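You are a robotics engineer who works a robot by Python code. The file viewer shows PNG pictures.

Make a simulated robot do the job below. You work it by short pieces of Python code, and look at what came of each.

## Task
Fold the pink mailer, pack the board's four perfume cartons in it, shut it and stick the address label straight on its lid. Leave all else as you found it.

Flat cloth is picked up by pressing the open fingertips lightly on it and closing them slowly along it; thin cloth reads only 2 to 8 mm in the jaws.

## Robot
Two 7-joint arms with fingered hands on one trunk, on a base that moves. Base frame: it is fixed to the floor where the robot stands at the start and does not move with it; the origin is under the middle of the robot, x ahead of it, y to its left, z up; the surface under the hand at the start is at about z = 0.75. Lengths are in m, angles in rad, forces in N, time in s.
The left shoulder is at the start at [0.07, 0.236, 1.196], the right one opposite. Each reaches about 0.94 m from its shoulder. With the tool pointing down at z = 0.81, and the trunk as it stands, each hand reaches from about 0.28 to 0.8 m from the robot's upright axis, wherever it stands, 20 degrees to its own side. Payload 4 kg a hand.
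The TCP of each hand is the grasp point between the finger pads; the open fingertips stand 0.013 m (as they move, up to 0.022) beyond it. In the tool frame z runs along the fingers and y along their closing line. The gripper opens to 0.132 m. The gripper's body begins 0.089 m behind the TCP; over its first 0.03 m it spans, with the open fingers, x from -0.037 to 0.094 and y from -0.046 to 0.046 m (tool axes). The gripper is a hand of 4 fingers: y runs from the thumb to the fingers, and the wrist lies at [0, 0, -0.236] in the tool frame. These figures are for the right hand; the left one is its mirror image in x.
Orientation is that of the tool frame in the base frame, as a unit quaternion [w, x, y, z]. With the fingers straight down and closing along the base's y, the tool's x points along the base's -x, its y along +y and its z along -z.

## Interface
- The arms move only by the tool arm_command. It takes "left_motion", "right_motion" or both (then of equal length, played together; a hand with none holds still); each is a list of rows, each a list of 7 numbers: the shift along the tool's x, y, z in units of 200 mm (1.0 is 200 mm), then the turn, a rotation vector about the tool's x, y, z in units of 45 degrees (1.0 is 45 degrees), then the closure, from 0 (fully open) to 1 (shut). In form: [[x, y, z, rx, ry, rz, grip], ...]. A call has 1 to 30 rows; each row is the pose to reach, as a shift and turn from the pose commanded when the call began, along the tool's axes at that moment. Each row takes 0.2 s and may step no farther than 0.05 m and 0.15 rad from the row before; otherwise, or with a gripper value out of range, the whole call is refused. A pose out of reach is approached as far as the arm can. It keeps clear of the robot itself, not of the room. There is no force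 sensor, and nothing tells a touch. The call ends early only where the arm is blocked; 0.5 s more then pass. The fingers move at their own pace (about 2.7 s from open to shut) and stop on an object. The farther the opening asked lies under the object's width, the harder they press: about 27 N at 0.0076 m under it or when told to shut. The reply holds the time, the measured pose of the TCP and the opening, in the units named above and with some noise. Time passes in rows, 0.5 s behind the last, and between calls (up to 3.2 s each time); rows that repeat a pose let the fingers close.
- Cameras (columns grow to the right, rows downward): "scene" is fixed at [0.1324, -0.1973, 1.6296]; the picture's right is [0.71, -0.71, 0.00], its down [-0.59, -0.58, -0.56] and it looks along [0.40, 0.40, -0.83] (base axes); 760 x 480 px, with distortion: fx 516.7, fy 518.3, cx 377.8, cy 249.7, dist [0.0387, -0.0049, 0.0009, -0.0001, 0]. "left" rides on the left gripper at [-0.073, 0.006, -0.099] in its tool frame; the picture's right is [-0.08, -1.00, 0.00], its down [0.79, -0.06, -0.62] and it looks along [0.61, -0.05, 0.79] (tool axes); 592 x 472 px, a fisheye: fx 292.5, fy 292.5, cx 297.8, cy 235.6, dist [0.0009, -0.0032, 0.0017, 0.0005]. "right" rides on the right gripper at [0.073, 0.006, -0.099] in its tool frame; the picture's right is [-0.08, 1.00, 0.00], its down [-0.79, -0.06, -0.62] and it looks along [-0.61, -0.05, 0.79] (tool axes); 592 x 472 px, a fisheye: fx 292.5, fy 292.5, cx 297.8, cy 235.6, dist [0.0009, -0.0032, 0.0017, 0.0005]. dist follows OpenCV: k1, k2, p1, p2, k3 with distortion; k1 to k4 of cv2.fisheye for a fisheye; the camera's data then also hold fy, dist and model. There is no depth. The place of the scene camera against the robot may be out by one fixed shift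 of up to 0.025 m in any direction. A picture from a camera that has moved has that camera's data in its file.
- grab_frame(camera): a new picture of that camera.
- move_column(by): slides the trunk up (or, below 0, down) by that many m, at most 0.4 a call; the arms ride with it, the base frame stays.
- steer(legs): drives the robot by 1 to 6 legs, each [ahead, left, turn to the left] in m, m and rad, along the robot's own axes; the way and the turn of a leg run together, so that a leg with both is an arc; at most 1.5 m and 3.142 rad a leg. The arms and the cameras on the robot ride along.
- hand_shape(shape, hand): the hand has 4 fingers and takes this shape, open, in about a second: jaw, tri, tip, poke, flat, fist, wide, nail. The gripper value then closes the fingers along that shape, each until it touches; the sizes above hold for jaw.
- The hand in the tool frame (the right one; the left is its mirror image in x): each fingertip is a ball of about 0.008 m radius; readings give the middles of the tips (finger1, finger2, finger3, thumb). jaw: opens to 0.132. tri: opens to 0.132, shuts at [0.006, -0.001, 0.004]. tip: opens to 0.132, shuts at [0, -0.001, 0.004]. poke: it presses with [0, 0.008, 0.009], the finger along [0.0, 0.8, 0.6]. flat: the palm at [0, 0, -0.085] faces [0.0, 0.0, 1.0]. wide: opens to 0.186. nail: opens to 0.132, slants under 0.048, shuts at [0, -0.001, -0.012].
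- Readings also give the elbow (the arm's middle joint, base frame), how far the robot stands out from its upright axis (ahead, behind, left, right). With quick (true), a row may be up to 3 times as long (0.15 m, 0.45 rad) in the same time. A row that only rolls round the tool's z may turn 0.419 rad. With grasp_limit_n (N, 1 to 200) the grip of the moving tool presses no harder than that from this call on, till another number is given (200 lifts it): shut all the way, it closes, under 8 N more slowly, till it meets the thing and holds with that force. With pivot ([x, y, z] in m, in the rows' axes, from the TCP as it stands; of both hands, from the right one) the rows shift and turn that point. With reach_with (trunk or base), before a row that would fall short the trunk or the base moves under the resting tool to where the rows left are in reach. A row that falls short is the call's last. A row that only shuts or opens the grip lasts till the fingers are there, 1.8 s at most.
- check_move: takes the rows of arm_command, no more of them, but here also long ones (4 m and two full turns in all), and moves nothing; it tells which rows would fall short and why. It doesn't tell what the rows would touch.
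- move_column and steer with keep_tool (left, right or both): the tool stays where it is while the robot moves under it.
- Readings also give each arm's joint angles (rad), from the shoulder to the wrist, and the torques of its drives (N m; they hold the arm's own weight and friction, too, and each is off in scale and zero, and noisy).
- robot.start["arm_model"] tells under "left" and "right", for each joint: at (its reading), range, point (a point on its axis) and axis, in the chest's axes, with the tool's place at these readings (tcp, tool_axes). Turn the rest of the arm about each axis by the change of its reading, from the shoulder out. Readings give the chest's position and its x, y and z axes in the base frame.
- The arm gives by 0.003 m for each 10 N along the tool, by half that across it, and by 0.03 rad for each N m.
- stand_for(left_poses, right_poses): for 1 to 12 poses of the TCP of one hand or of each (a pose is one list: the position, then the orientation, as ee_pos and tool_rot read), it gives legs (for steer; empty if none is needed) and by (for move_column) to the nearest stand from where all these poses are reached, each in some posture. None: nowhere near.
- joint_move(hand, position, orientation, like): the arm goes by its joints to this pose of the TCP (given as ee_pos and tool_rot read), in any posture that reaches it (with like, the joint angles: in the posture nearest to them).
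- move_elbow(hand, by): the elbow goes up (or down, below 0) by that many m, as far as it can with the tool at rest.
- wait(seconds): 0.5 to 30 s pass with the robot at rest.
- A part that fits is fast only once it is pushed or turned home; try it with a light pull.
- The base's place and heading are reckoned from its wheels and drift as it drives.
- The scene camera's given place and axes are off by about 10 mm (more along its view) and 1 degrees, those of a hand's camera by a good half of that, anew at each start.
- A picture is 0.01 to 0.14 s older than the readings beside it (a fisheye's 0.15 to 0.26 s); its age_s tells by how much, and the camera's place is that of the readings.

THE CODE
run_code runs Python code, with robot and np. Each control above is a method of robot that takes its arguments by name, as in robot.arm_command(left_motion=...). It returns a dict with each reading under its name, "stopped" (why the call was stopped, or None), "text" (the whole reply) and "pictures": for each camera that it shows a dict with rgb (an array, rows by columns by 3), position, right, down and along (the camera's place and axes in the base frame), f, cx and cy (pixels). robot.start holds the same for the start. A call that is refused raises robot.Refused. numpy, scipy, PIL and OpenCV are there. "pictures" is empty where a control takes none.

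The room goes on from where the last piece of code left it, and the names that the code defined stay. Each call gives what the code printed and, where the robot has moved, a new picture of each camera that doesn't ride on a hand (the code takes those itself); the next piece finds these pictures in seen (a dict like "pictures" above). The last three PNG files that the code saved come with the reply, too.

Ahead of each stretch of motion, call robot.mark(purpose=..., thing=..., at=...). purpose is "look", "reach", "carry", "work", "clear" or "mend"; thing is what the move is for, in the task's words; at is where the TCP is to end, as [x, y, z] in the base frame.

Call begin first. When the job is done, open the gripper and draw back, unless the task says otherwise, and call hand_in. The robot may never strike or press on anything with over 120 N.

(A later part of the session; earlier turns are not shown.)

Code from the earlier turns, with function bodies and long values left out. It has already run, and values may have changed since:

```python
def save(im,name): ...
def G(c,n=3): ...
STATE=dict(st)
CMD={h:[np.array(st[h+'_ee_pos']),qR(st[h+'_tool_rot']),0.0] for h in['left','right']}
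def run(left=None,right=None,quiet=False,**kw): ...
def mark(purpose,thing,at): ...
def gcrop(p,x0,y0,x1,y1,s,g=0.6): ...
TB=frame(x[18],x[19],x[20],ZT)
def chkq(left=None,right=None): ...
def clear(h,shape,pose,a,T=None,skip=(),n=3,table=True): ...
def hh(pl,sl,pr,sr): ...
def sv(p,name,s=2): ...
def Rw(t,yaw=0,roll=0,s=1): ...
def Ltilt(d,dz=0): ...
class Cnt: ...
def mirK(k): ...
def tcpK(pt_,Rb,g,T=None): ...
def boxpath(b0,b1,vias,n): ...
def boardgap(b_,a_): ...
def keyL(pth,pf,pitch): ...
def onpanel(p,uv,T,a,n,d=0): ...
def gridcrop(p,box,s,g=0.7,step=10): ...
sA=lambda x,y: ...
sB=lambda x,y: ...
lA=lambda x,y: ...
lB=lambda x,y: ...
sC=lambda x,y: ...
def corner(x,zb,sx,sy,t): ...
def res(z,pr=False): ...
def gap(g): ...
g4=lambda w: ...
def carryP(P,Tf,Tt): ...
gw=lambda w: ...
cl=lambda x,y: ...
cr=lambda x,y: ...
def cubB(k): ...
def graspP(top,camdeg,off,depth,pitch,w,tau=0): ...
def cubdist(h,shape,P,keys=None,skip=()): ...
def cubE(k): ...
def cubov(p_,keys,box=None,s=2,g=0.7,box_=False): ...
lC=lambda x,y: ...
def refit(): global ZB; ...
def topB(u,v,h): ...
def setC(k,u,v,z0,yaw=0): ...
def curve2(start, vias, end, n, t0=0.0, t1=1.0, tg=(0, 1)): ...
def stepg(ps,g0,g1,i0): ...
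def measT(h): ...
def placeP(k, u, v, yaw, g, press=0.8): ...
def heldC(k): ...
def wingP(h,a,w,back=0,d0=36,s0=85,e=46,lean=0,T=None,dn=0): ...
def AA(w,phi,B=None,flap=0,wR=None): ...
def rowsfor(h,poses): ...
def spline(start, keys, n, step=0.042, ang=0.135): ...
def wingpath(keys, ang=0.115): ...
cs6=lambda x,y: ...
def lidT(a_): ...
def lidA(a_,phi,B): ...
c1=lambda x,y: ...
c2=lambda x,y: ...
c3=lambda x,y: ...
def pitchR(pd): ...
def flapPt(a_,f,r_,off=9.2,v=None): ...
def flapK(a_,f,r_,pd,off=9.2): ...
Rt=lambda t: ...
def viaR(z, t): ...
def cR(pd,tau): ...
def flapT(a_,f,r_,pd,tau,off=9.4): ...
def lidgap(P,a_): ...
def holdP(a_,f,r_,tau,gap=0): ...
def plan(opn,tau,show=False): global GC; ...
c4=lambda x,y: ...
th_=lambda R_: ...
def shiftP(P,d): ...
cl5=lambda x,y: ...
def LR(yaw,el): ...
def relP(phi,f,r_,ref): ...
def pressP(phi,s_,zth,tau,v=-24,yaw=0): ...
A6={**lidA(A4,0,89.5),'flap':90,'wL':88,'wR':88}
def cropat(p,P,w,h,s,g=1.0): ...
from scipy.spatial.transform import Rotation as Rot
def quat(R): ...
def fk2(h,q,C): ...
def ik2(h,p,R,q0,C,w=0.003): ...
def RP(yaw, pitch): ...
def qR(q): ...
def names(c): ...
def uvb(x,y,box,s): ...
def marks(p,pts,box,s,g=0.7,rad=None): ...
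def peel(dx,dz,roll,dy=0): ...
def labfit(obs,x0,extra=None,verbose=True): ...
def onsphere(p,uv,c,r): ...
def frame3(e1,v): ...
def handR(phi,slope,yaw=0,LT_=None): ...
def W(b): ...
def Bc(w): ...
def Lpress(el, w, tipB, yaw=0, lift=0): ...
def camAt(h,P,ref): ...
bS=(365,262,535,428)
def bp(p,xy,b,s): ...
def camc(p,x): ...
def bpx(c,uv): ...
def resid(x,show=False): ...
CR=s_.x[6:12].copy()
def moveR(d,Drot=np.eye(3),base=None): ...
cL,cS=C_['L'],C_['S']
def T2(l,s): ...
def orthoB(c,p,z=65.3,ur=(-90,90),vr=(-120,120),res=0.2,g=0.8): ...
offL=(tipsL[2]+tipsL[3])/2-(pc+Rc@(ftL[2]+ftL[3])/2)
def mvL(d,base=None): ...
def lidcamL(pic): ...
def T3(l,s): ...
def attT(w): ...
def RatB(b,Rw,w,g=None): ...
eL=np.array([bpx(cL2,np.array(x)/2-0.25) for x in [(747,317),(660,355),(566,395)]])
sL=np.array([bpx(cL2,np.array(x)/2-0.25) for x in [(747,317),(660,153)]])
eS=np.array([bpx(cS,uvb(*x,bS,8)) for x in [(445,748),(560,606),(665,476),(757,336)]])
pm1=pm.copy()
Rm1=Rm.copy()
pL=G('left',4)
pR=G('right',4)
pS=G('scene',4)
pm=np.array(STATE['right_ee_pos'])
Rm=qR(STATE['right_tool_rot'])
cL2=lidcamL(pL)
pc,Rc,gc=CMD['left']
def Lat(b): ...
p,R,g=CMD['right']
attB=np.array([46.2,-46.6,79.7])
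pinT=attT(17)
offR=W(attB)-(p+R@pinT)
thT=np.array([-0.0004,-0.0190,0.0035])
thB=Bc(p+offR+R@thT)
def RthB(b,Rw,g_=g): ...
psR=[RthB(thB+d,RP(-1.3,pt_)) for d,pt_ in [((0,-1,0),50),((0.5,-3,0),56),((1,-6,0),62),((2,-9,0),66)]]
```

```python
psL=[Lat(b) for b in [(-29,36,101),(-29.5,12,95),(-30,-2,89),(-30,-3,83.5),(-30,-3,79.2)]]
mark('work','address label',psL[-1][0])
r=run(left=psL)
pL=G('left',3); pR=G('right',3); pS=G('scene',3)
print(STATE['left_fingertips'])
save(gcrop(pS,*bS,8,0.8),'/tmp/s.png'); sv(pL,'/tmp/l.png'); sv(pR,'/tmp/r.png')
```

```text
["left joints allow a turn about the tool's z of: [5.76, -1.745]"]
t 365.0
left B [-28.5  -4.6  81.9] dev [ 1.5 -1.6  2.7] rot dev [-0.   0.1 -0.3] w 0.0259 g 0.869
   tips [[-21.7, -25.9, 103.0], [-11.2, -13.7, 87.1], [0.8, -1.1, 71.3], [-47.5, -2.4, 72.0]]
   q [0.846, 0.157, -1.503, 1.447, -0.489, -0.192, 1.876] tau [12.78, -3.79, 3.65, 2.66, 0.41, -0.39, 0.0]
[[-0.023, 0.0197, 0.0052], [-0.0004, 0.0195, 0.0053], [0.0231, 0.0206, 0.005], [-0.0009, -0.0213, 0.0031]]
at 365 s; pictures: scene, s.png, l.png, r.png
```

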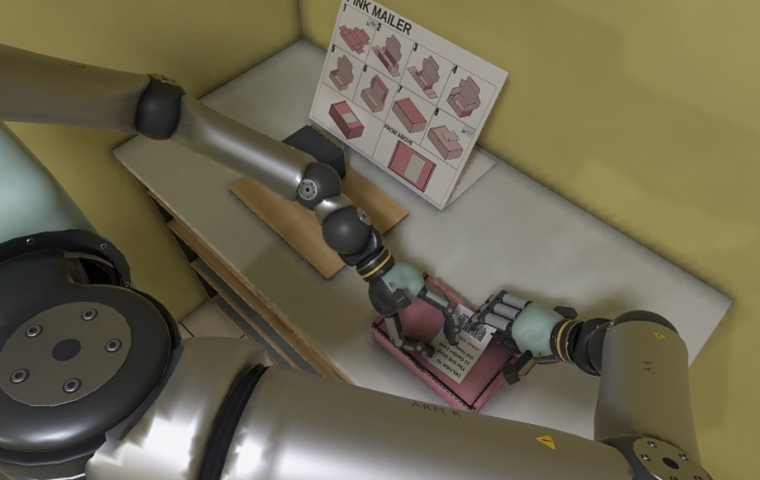

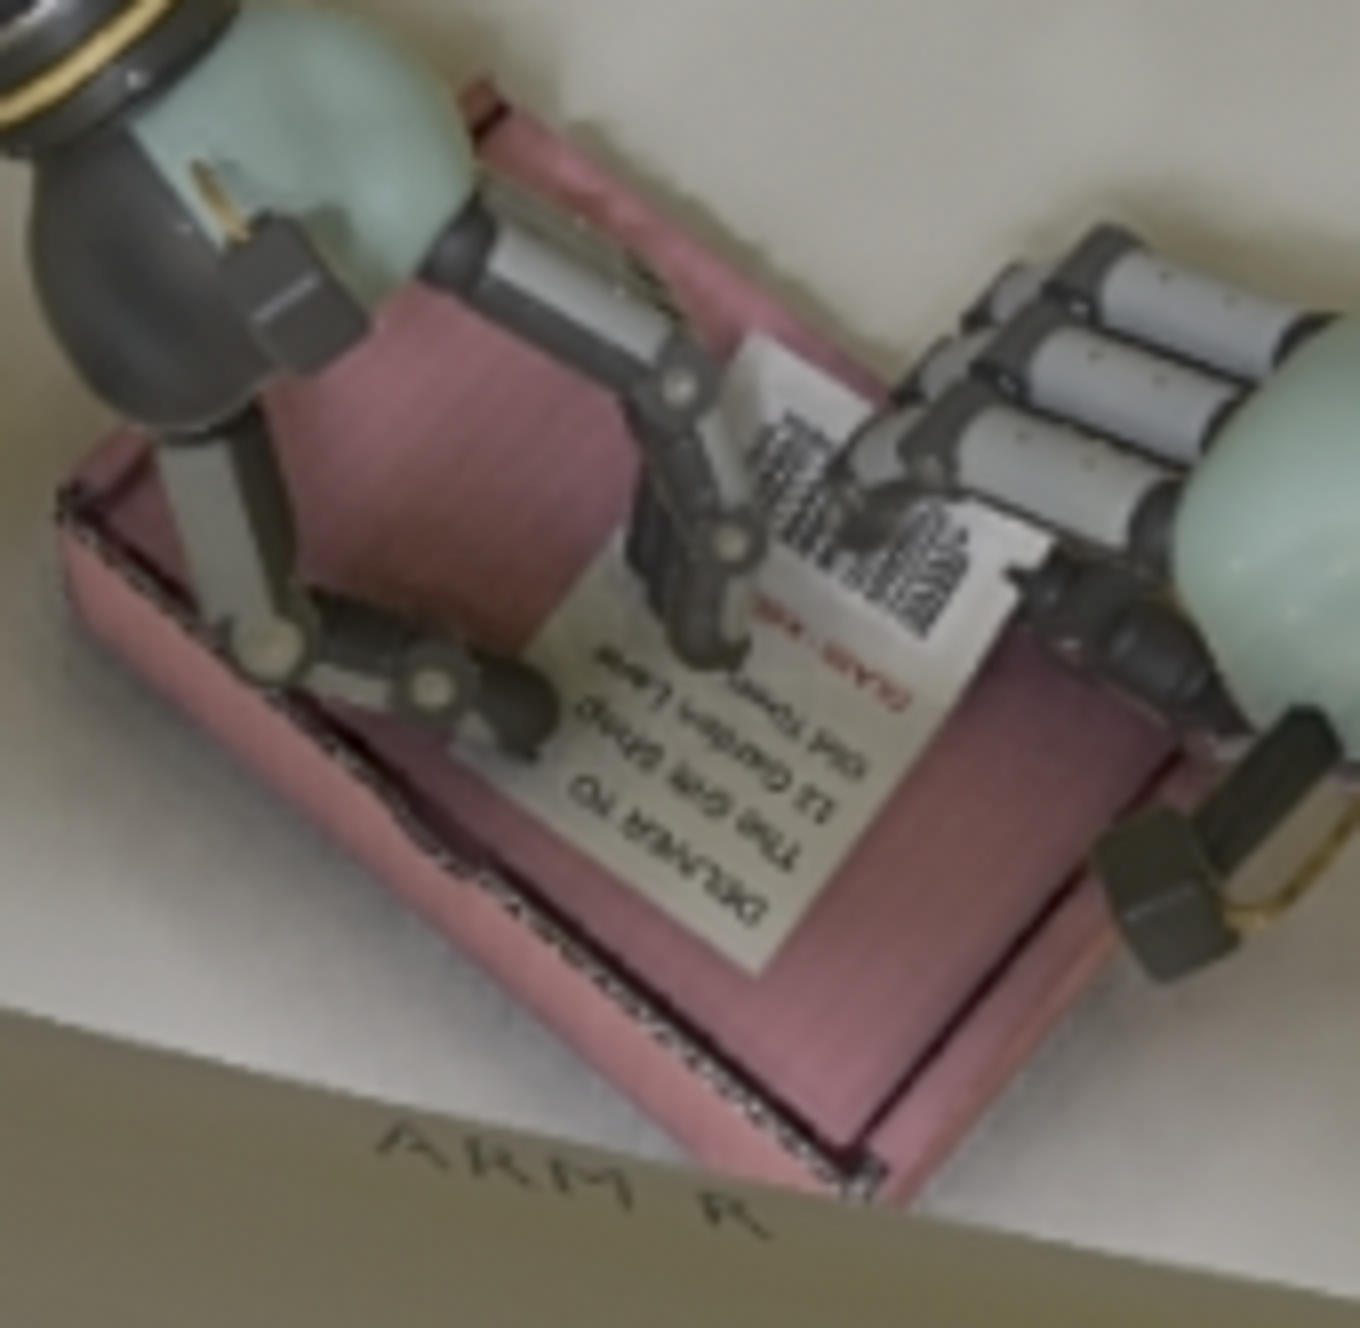

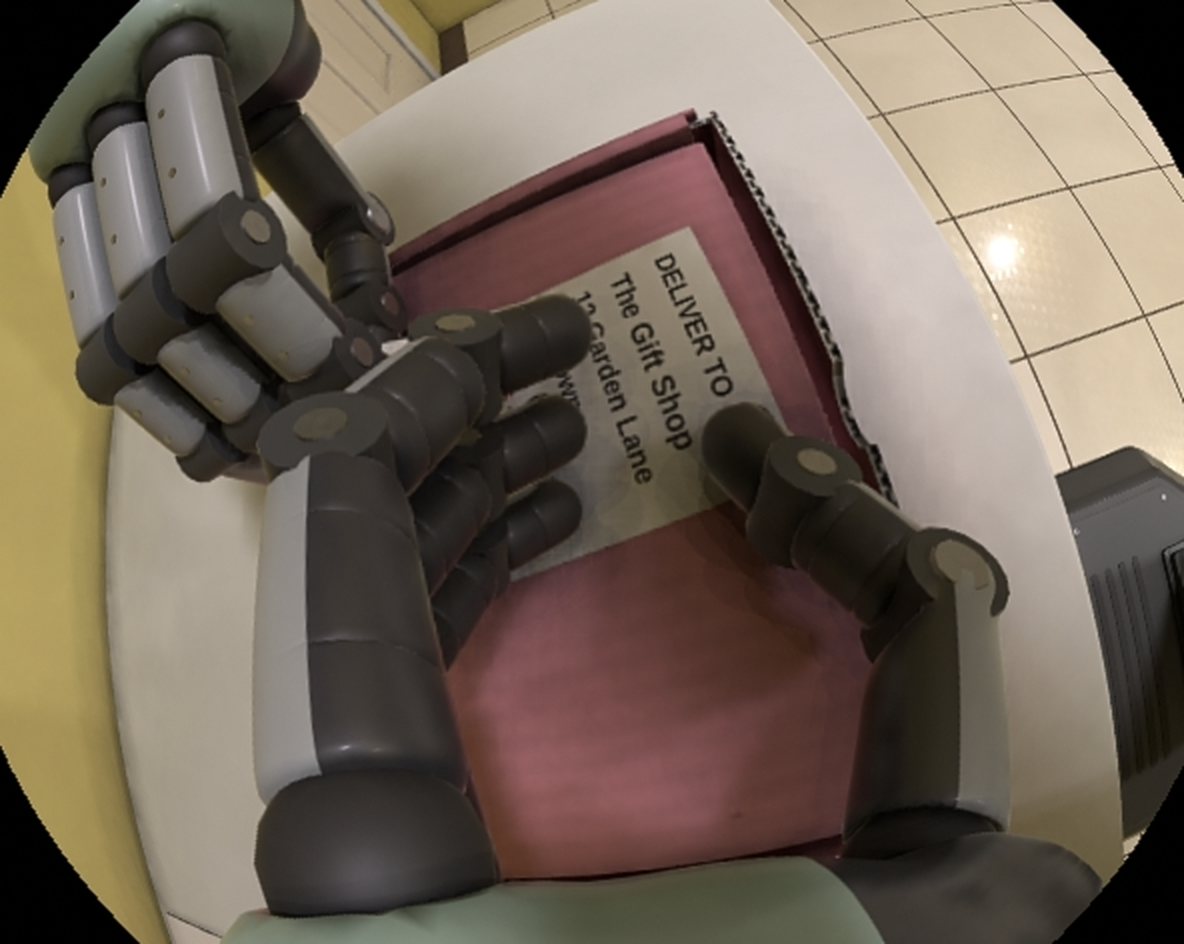

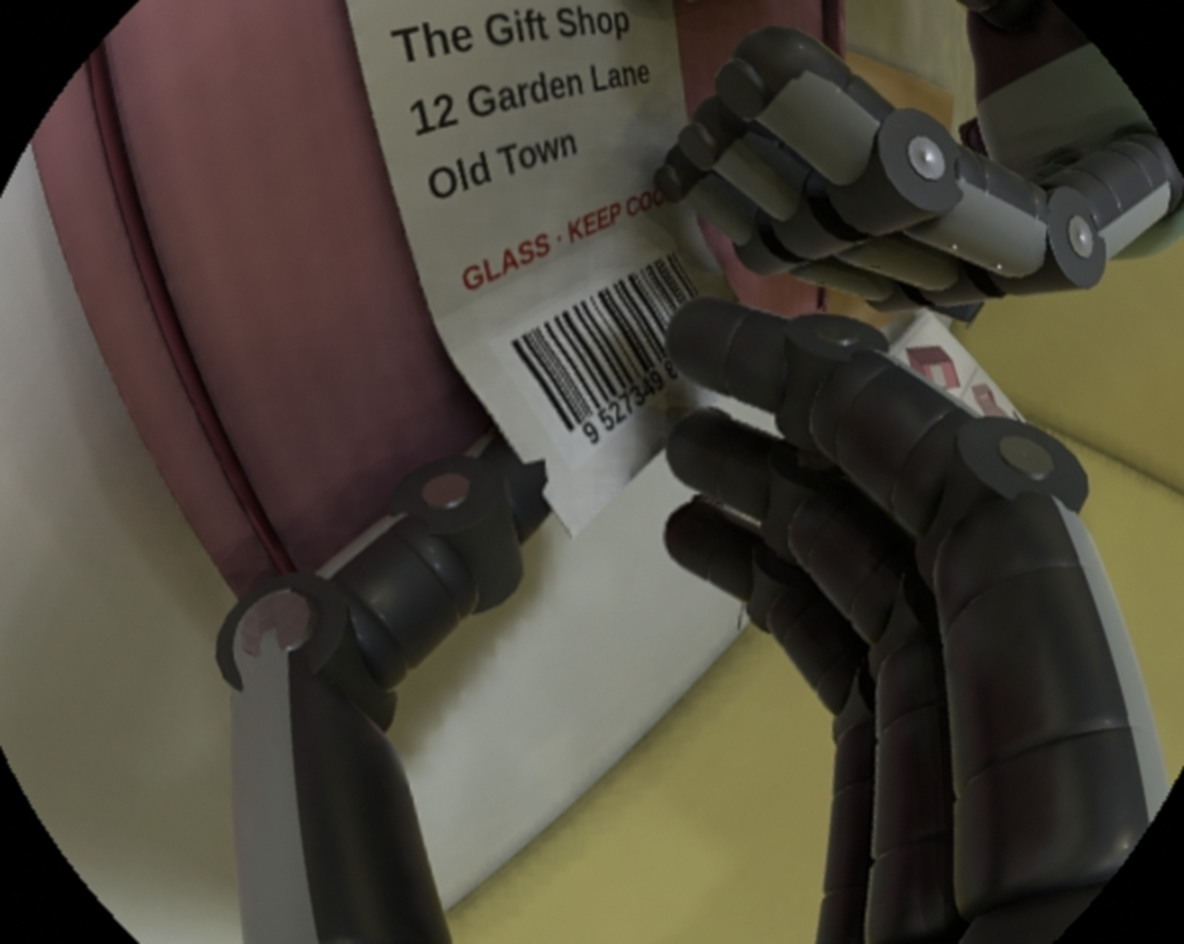

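```python
psR=[RthB(thB+d,RP(-1.3,pt_)) for d,pt_ in [((0,-2,0),47),((0.5,-5,0),51),((1,-10,0.3),55),((1.5,-16,1),59)]]
mark('clear','address label',psR[-1][0])
r=run(right=psR)
pL=G('left',3); pR=G('right',3); pS=G('scene',3)
print(STATE['right_fingertips'])
save(gcrop(pS,*bS,8,0.8),'/tmp/s.png'); sv(pL,'/tmp/l.png'); sv(pR,'/tmp/r.png')
```

```text
["right joints allow a turn about the tool's z of: [2.618, -3.665]"]
t 366.3
right B [ 45.8 -57.9  86.7] dev [-2.9 -4.8  0.8] rot dev [ 0.2 -0.1 -0.4] w 0.0135 g 0.924
   tips [[22.6, -45.4, 89.7], [46.2, -44.1, 89.9], [68.7, -43.8, 88.9], [46.3, -69.6, 76.8]]
   q [1.51, 1.051, -2.089, 1.511, -0.738, 0.482, 0.51] tau [19.4, 1.84, 8.79, -1.99, 0.65, 0.41, -0.12]
[[0.023, 0.0127, 0.0041], [-0.0006, 0.0135, 0.0044], [-0.0231, 0.0128, 0.0053], [-0.0002, -0.0151, 0.0024]]
at 366 s; pictures: scene, s.png, l.png, r.png
```

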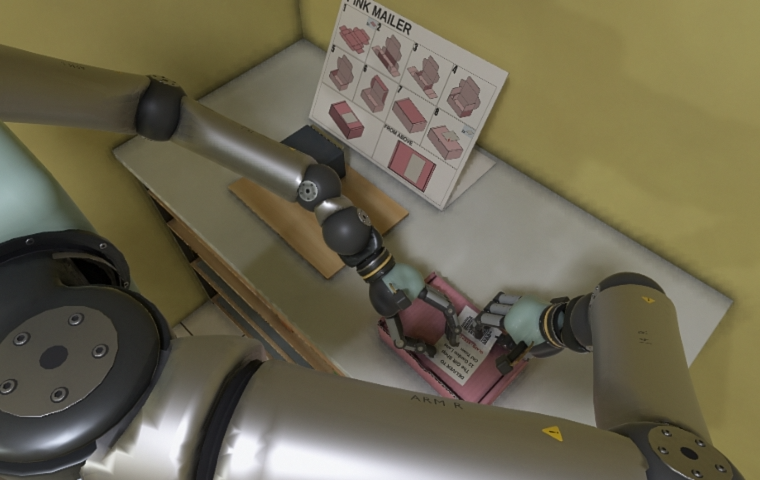

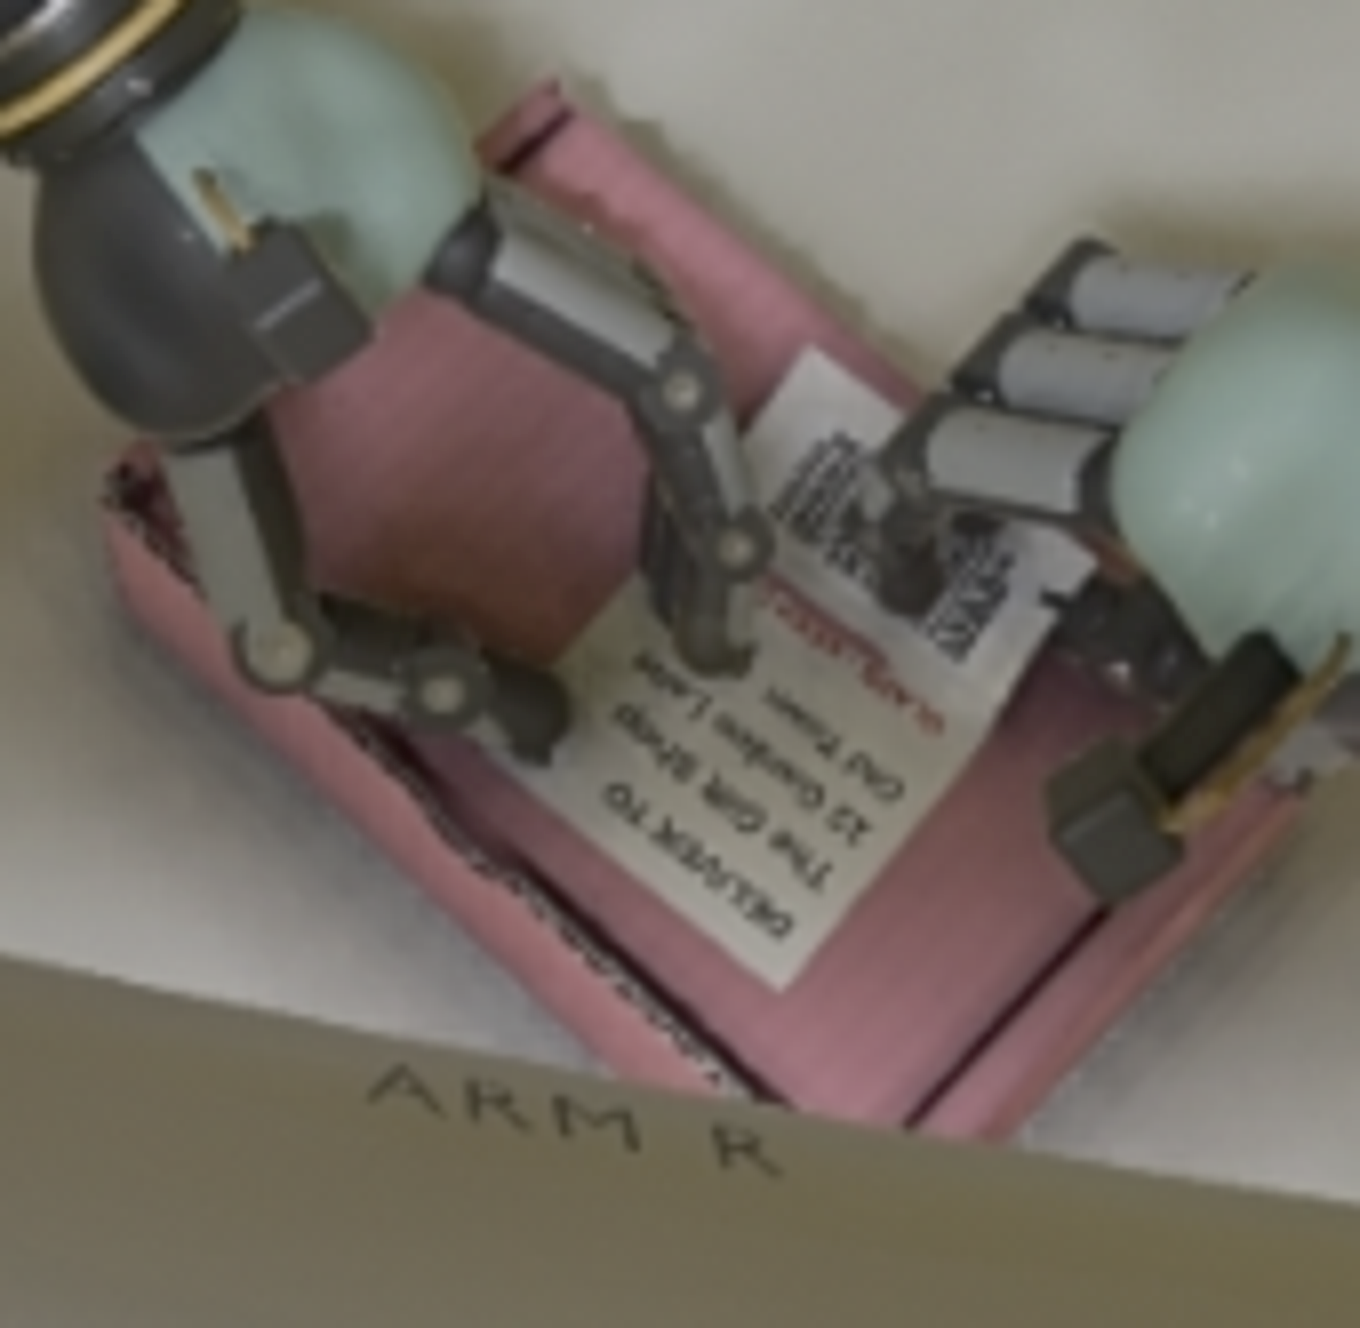

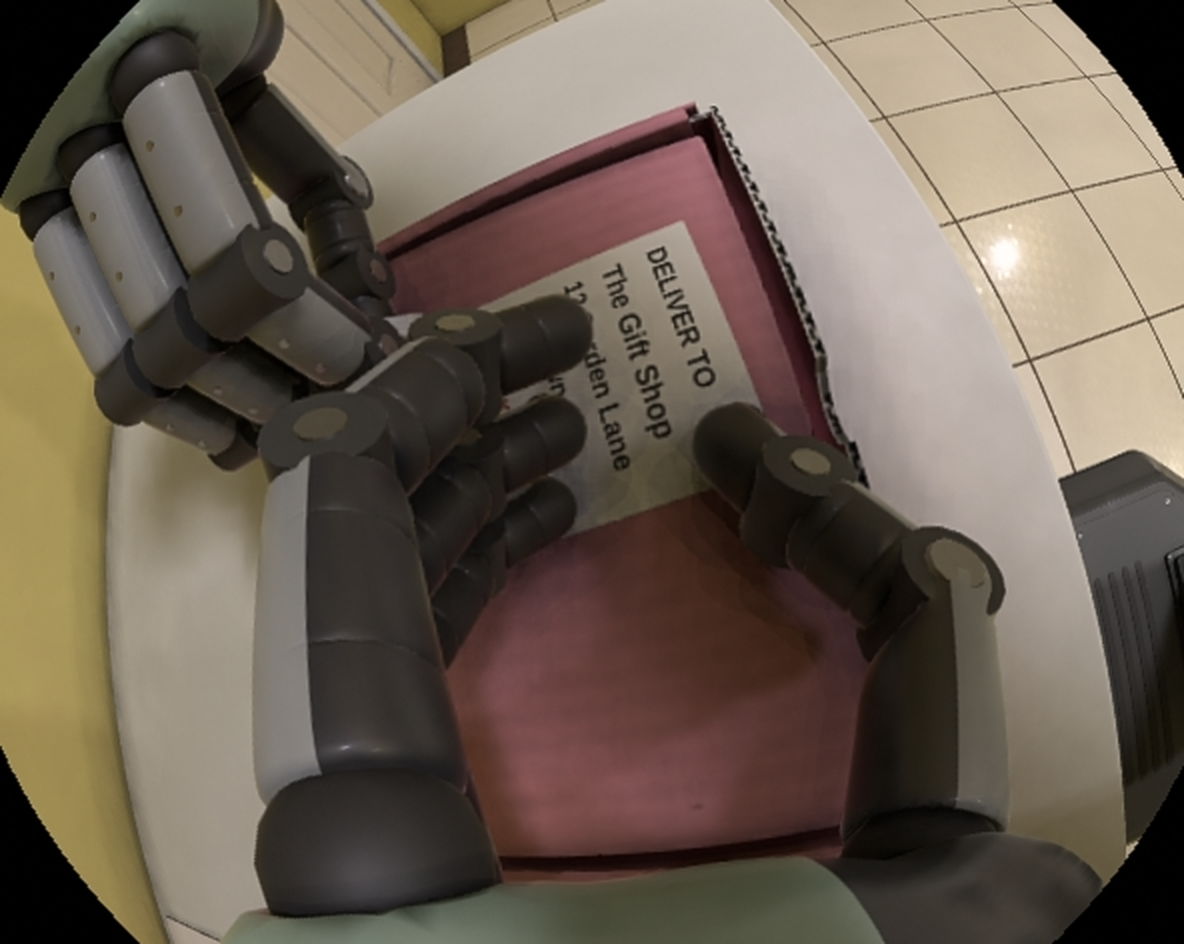

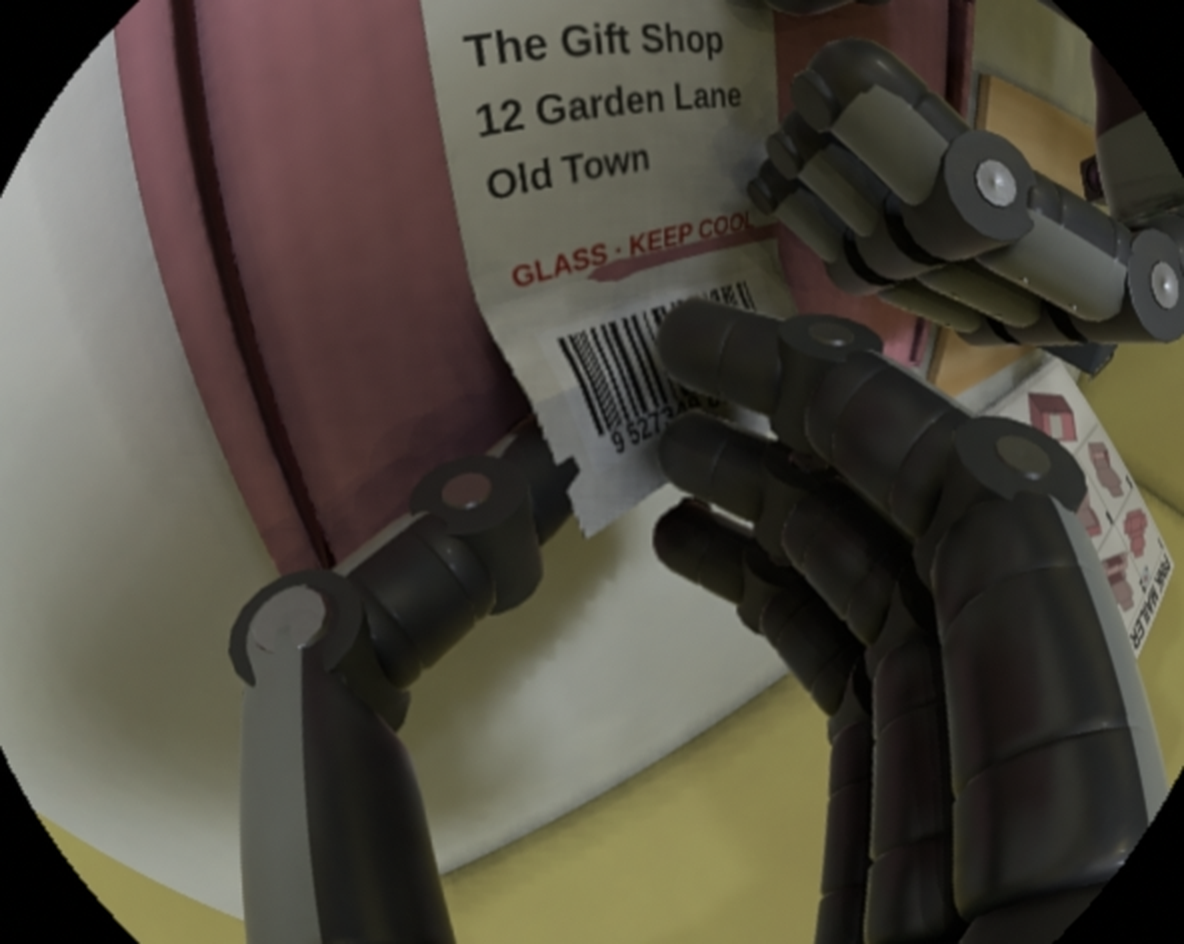

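```python
p,R,g=CMD['right']; pm=np.array(STATE['right_ee_pos']); Rm=qR(STATE['right_tool_rot'])
thB=Bc(pm+Rm@np.array(STATE['right_fingertips'][3])+np.array([0.0,0.0033,0.002])); print(thB)
def thTw(w): return np.array([0,-(w/2+9.8),3.3])/1000
# keep the commanded thumb point, 2 mm back toward the label to take the pull off
th0=p+R@thTw(16)
def Rth(d,Rw,w): return (th0+TB[:3,:3]@np.array(d,float)/1000-Rw@thTw(w),Rw,gw(w))
psR=[Rth((0,1.5,0.3),RP(-1.3,58),16),Rth((0,2.5,0.6),RP(-1.3,56),16),Rth((0,3,1),RP(-1.3,54),24),Rth((0,3,1),RP(-1.3,52),33),Rth((0,3,1),RP(-1.3,51),42),Rth((0,3,1),RP(-1.3,50),51),Rth((0,3,1),RP(-1.3,50),60)]
psL=[Lat(b) for b in [(-30,-2,87),(-30,16,96),(-29,42,100),(-28,66,102),(-28,78,102),(-28,78,102),(-28,78,102)]]
print(hh([(a+offL,b,c) for a,b,c in psL],'wide',[(a+offR,b,c) for a,b,c in psR],'wide'),chkq(left=psL,right=psR))
for P in psR: print(clear('right','wide',(P[0]+offR,P[1],P[2]),A6,n=2))
```

```text
[ 46.2922 -66.2914  78.8228]
(22.1, 0, 'f1M', 'f1M') every row is in reach
[('lid', (2.5, 'thtip')), ('B', (16.4, 'thtip'))]
[('lid', (2.8, 'thtip')), ('B', (16.5, 'thtip'))]
[('lid', (3.5, 'thtip')), ('B', (16.9, 'thtip'))]
[('lid', (3.8, 'thtip')), ('B', (17.0, 'thtip'))]
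[('lid', (4.0, 'thtip')), ('B', (17.1, 'thtip'))]
[('lid', (3.8, 'thtip')), ('B', (17.0, 'thtip'))]
[('lid', (3.6, 'thtip')), ('B', (17.0, 'thtip'))]
at 366 s; pictures: scene
```

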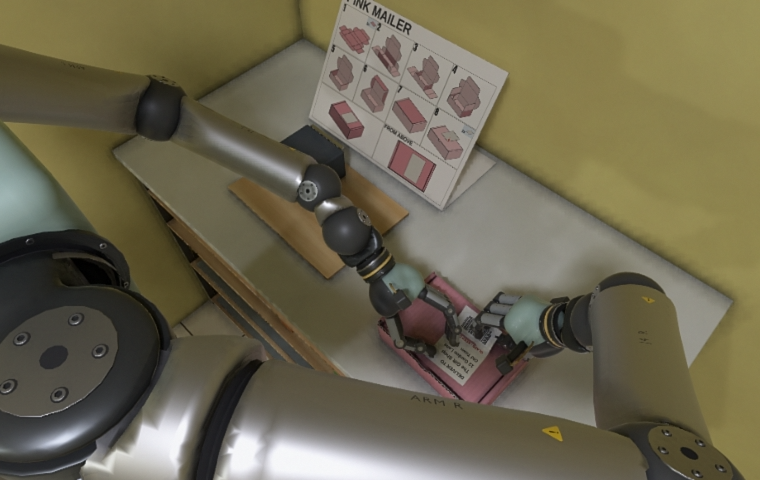

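```python
mark('clear','address label',psR[-1][0])
r=run(left=psL,right=psR,grasp_limit_n=200)
pL=G('left',3); pR=G('right',3); pS=G('scene',3)
print(STATE['right_fingertips'])
save(gcrop(pS,*bS,8,0.8),'/tmp/s.png'); sv(pL,'/tmp/l.png'); sv(pR,'/tmp/r.png')
```

```text
["left joints allow a turn about the tool's z of: [5.585, -1.745]", "right joints allow a turn about the tool's z of: [2.793, -3.665]"]
t 368.2
left B [-27.6  76.3 101. ] dev [ 0.4 -1.7 -1. ] rot dev [ 0.1  0.2 -0.2] w 0.0256 g 0.869
   tips [[-20.8, 54.9, 122.0], [-10.4, 67.1, 106.1], [1.4, 78.8, 89.3], [-47.4, 79.2, 90.4]]
   q [0.853, 0.387, -1.464, 1.669, -0.536, -0.175, 1.899] tau [15.78, -2.35, 6.94, 5.49, 1.28, 0.37, -0.01]
right B [ 47.1 -41.4 102.4] dev [-1.3 -6.1 -0.6] rot dev [ 0.1 -0.1 -0.3] w 0.0482 g 0.686
   tips [[23.9, -12.6, 118.9], [46.3, -12.6, 119.2], [69.2, -11.7, 119.6], [48.3, -64.5, 77.4]]
   q [1.464, 1.073, -2.044, 1.482, -0.682, 0.63, 0.501] tau [17.29, 2.62, 8.64, -0.97, 0.67, 0.75, 0.06]
[[0.0225, 0.0331, 0.0063], [0.0001, 0.0329, 0.0057], [-0.0228, 0.0334, 0.0057], [-0.0006, -0.0338, 0.0042]]
at 368 s; pictures: scene, s.png, l.png, r.png
```

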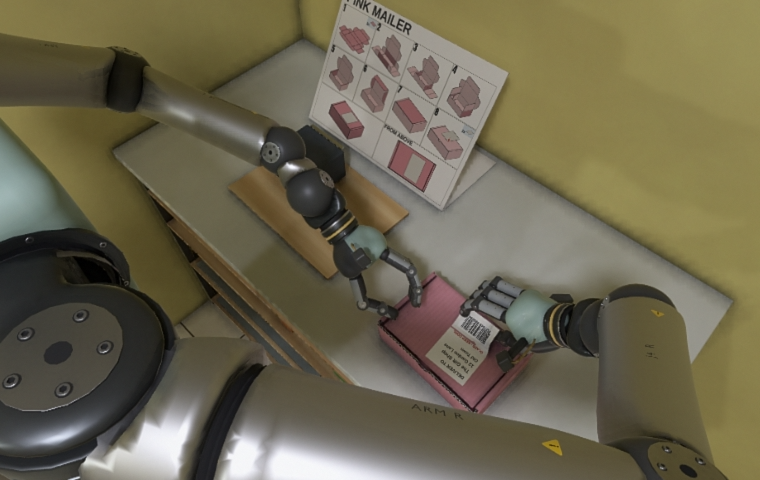

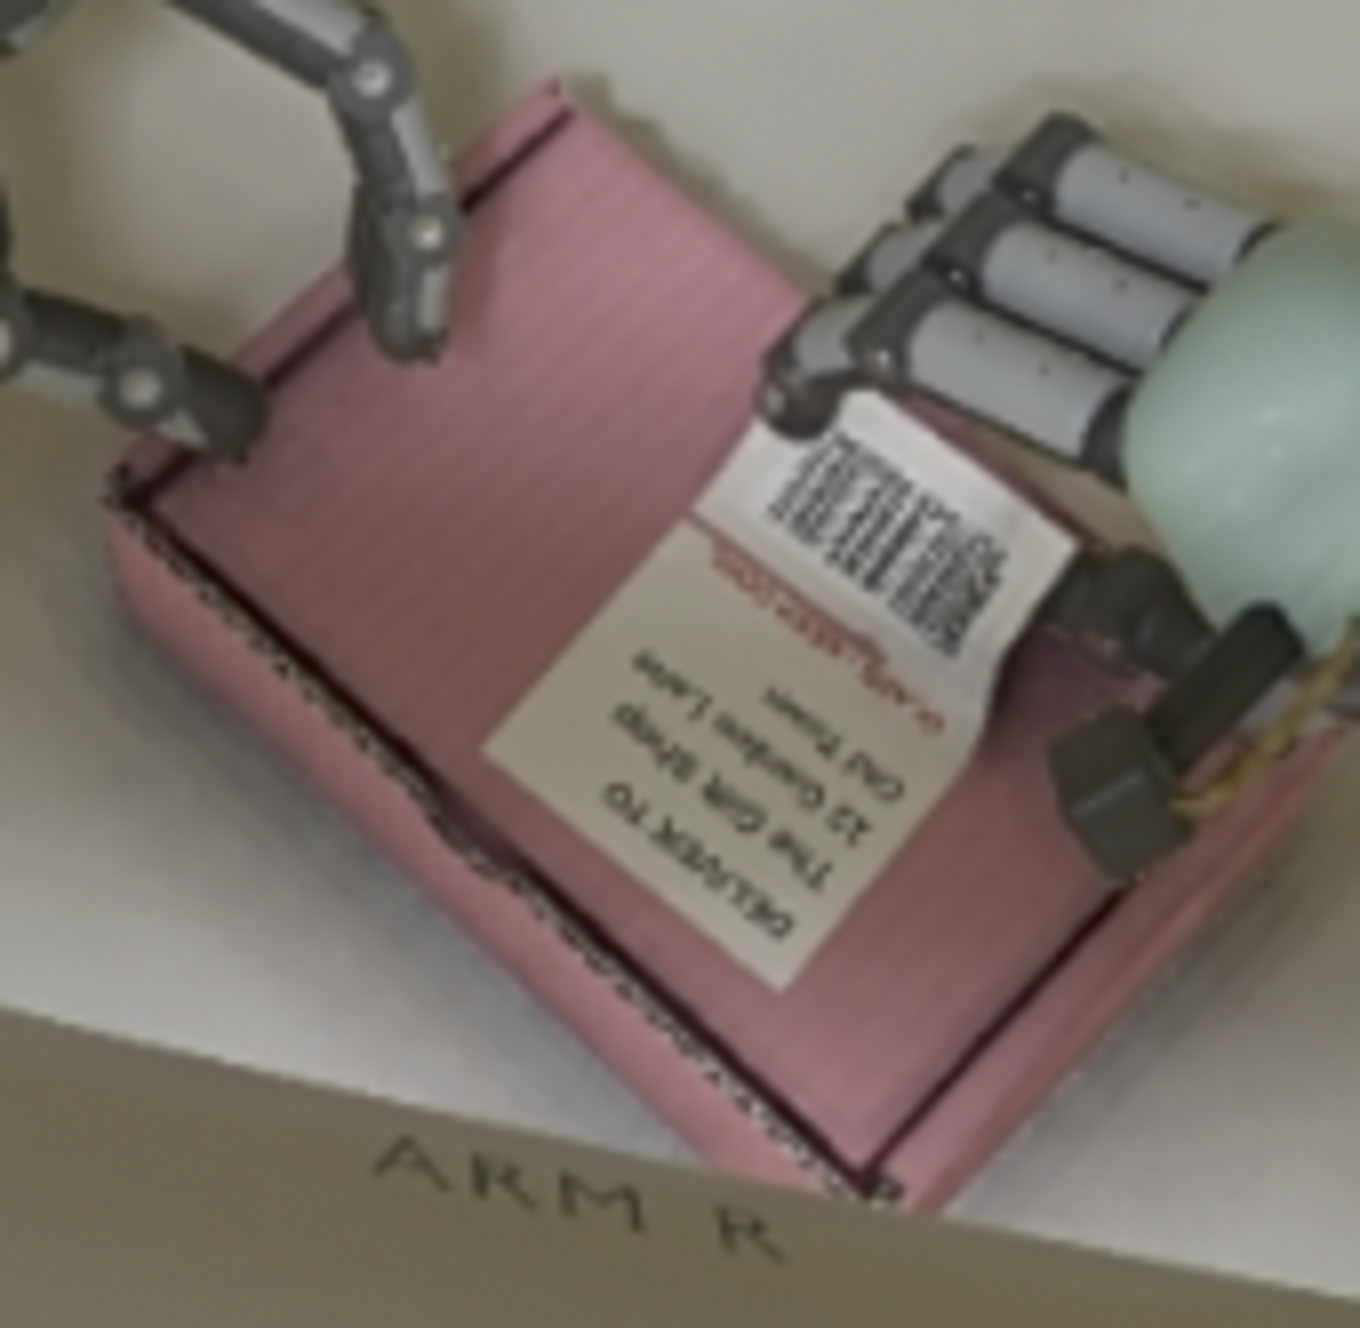

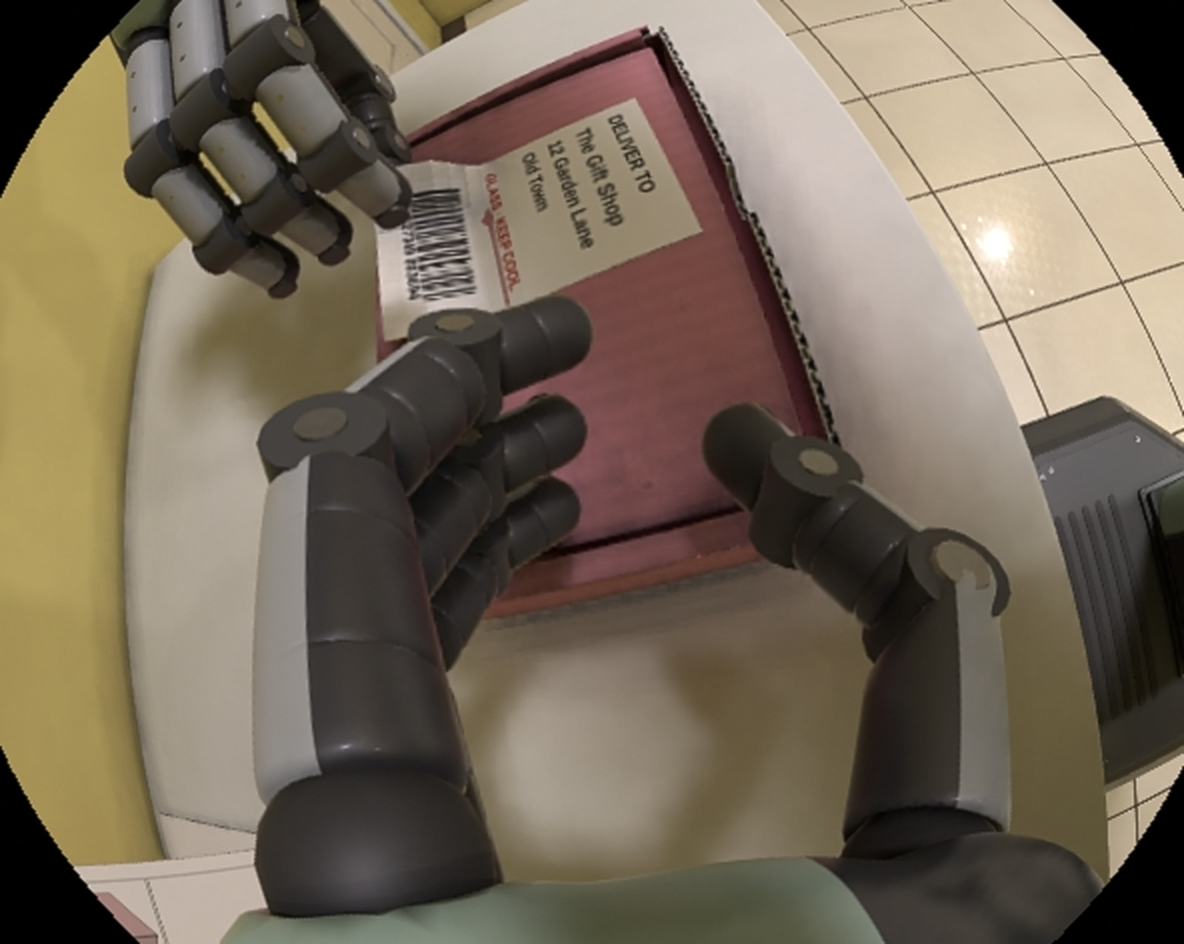

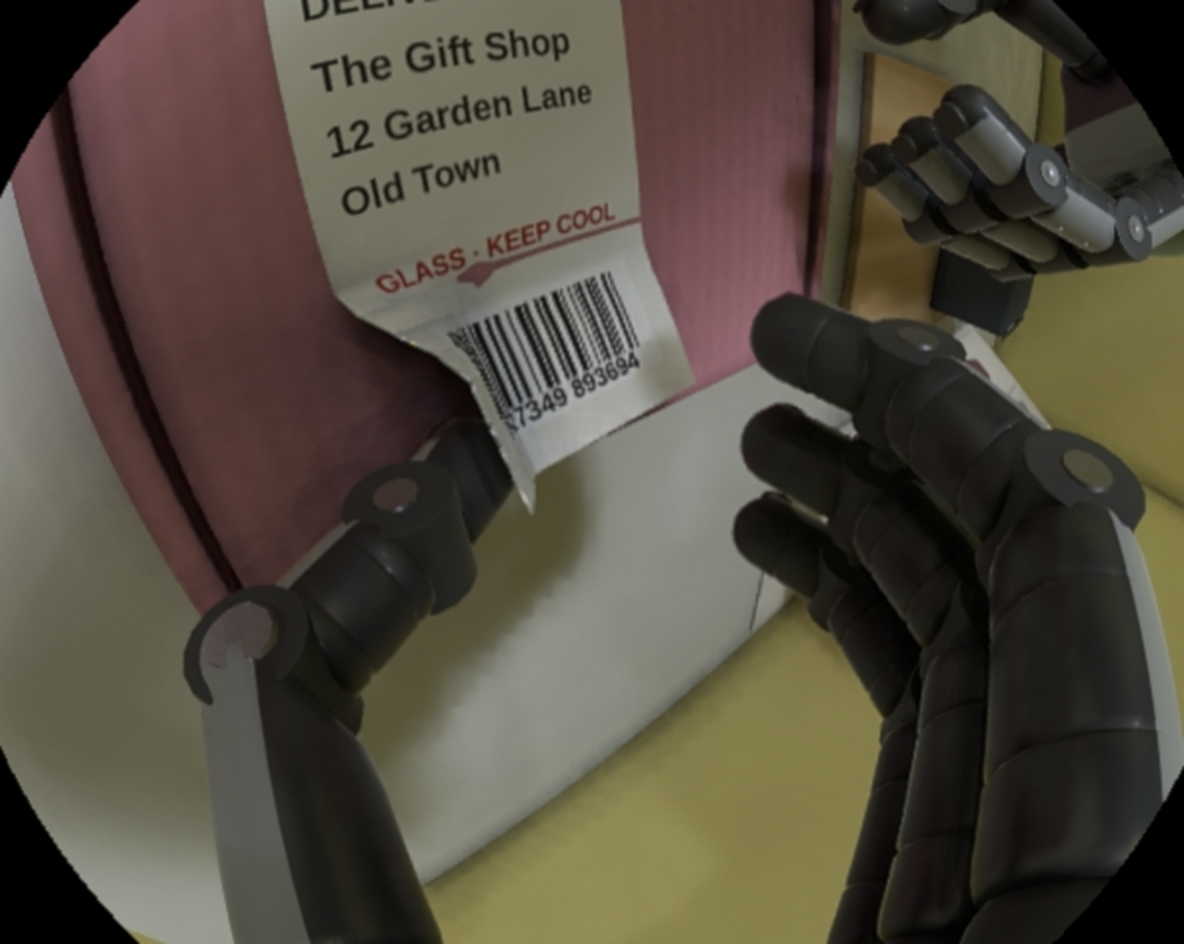

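```python
pS_prev=pS
p,R,g=CMD['right']
psR=[(p+TB[:3,:3]@np.array(d)/1000,R,g) for d in [(0.5,-4,0.5),(1,-10,1)]]
mark('clear','address label',psR[-1][0])
r=run(right=psR)
pL=G('left',3); pR=G('right',3); pS=G('scene',3)
print(STATE['right_fingertips'])
save(gcrop(pS,*bS,8,0.8),'/tmp/s.png'); sv(pL,'/tmp/l.png'); sv(pR,'/tmp/r.png')
```

```text
["right joints allow a turn about the tool's z of: [2.793, -3.665]"]
t 369.2
right B [ 48.5 -51.3 105.9] dev [-0.8 -6.   1.9] rot dev [ 0.1 -0.1 -0.3] w 0.0572 g 0.686
   tips [[25.4, -20.8, 124.1], [48.2, -18.8, 125.3], [70.9, -19.3, 125.8], [48.2, -77.5, 79.0]]
   q [1.47, 1.075, -2.049, 1.456, -0.695, 0.653, 0.478] tau [16.34, 3.12, 8.65, -0.52, 0.62, 0.81, 0.02]
[[0.0224, 0.0355, 0.0061], [-0.0005, 0.0374, 0.0061], [-0.0232, 0.0369, 0.0051], [0.001, -0.0374, 0.0037]]
at 369 s; pictures: scene, s.png, l.png, r.png
```

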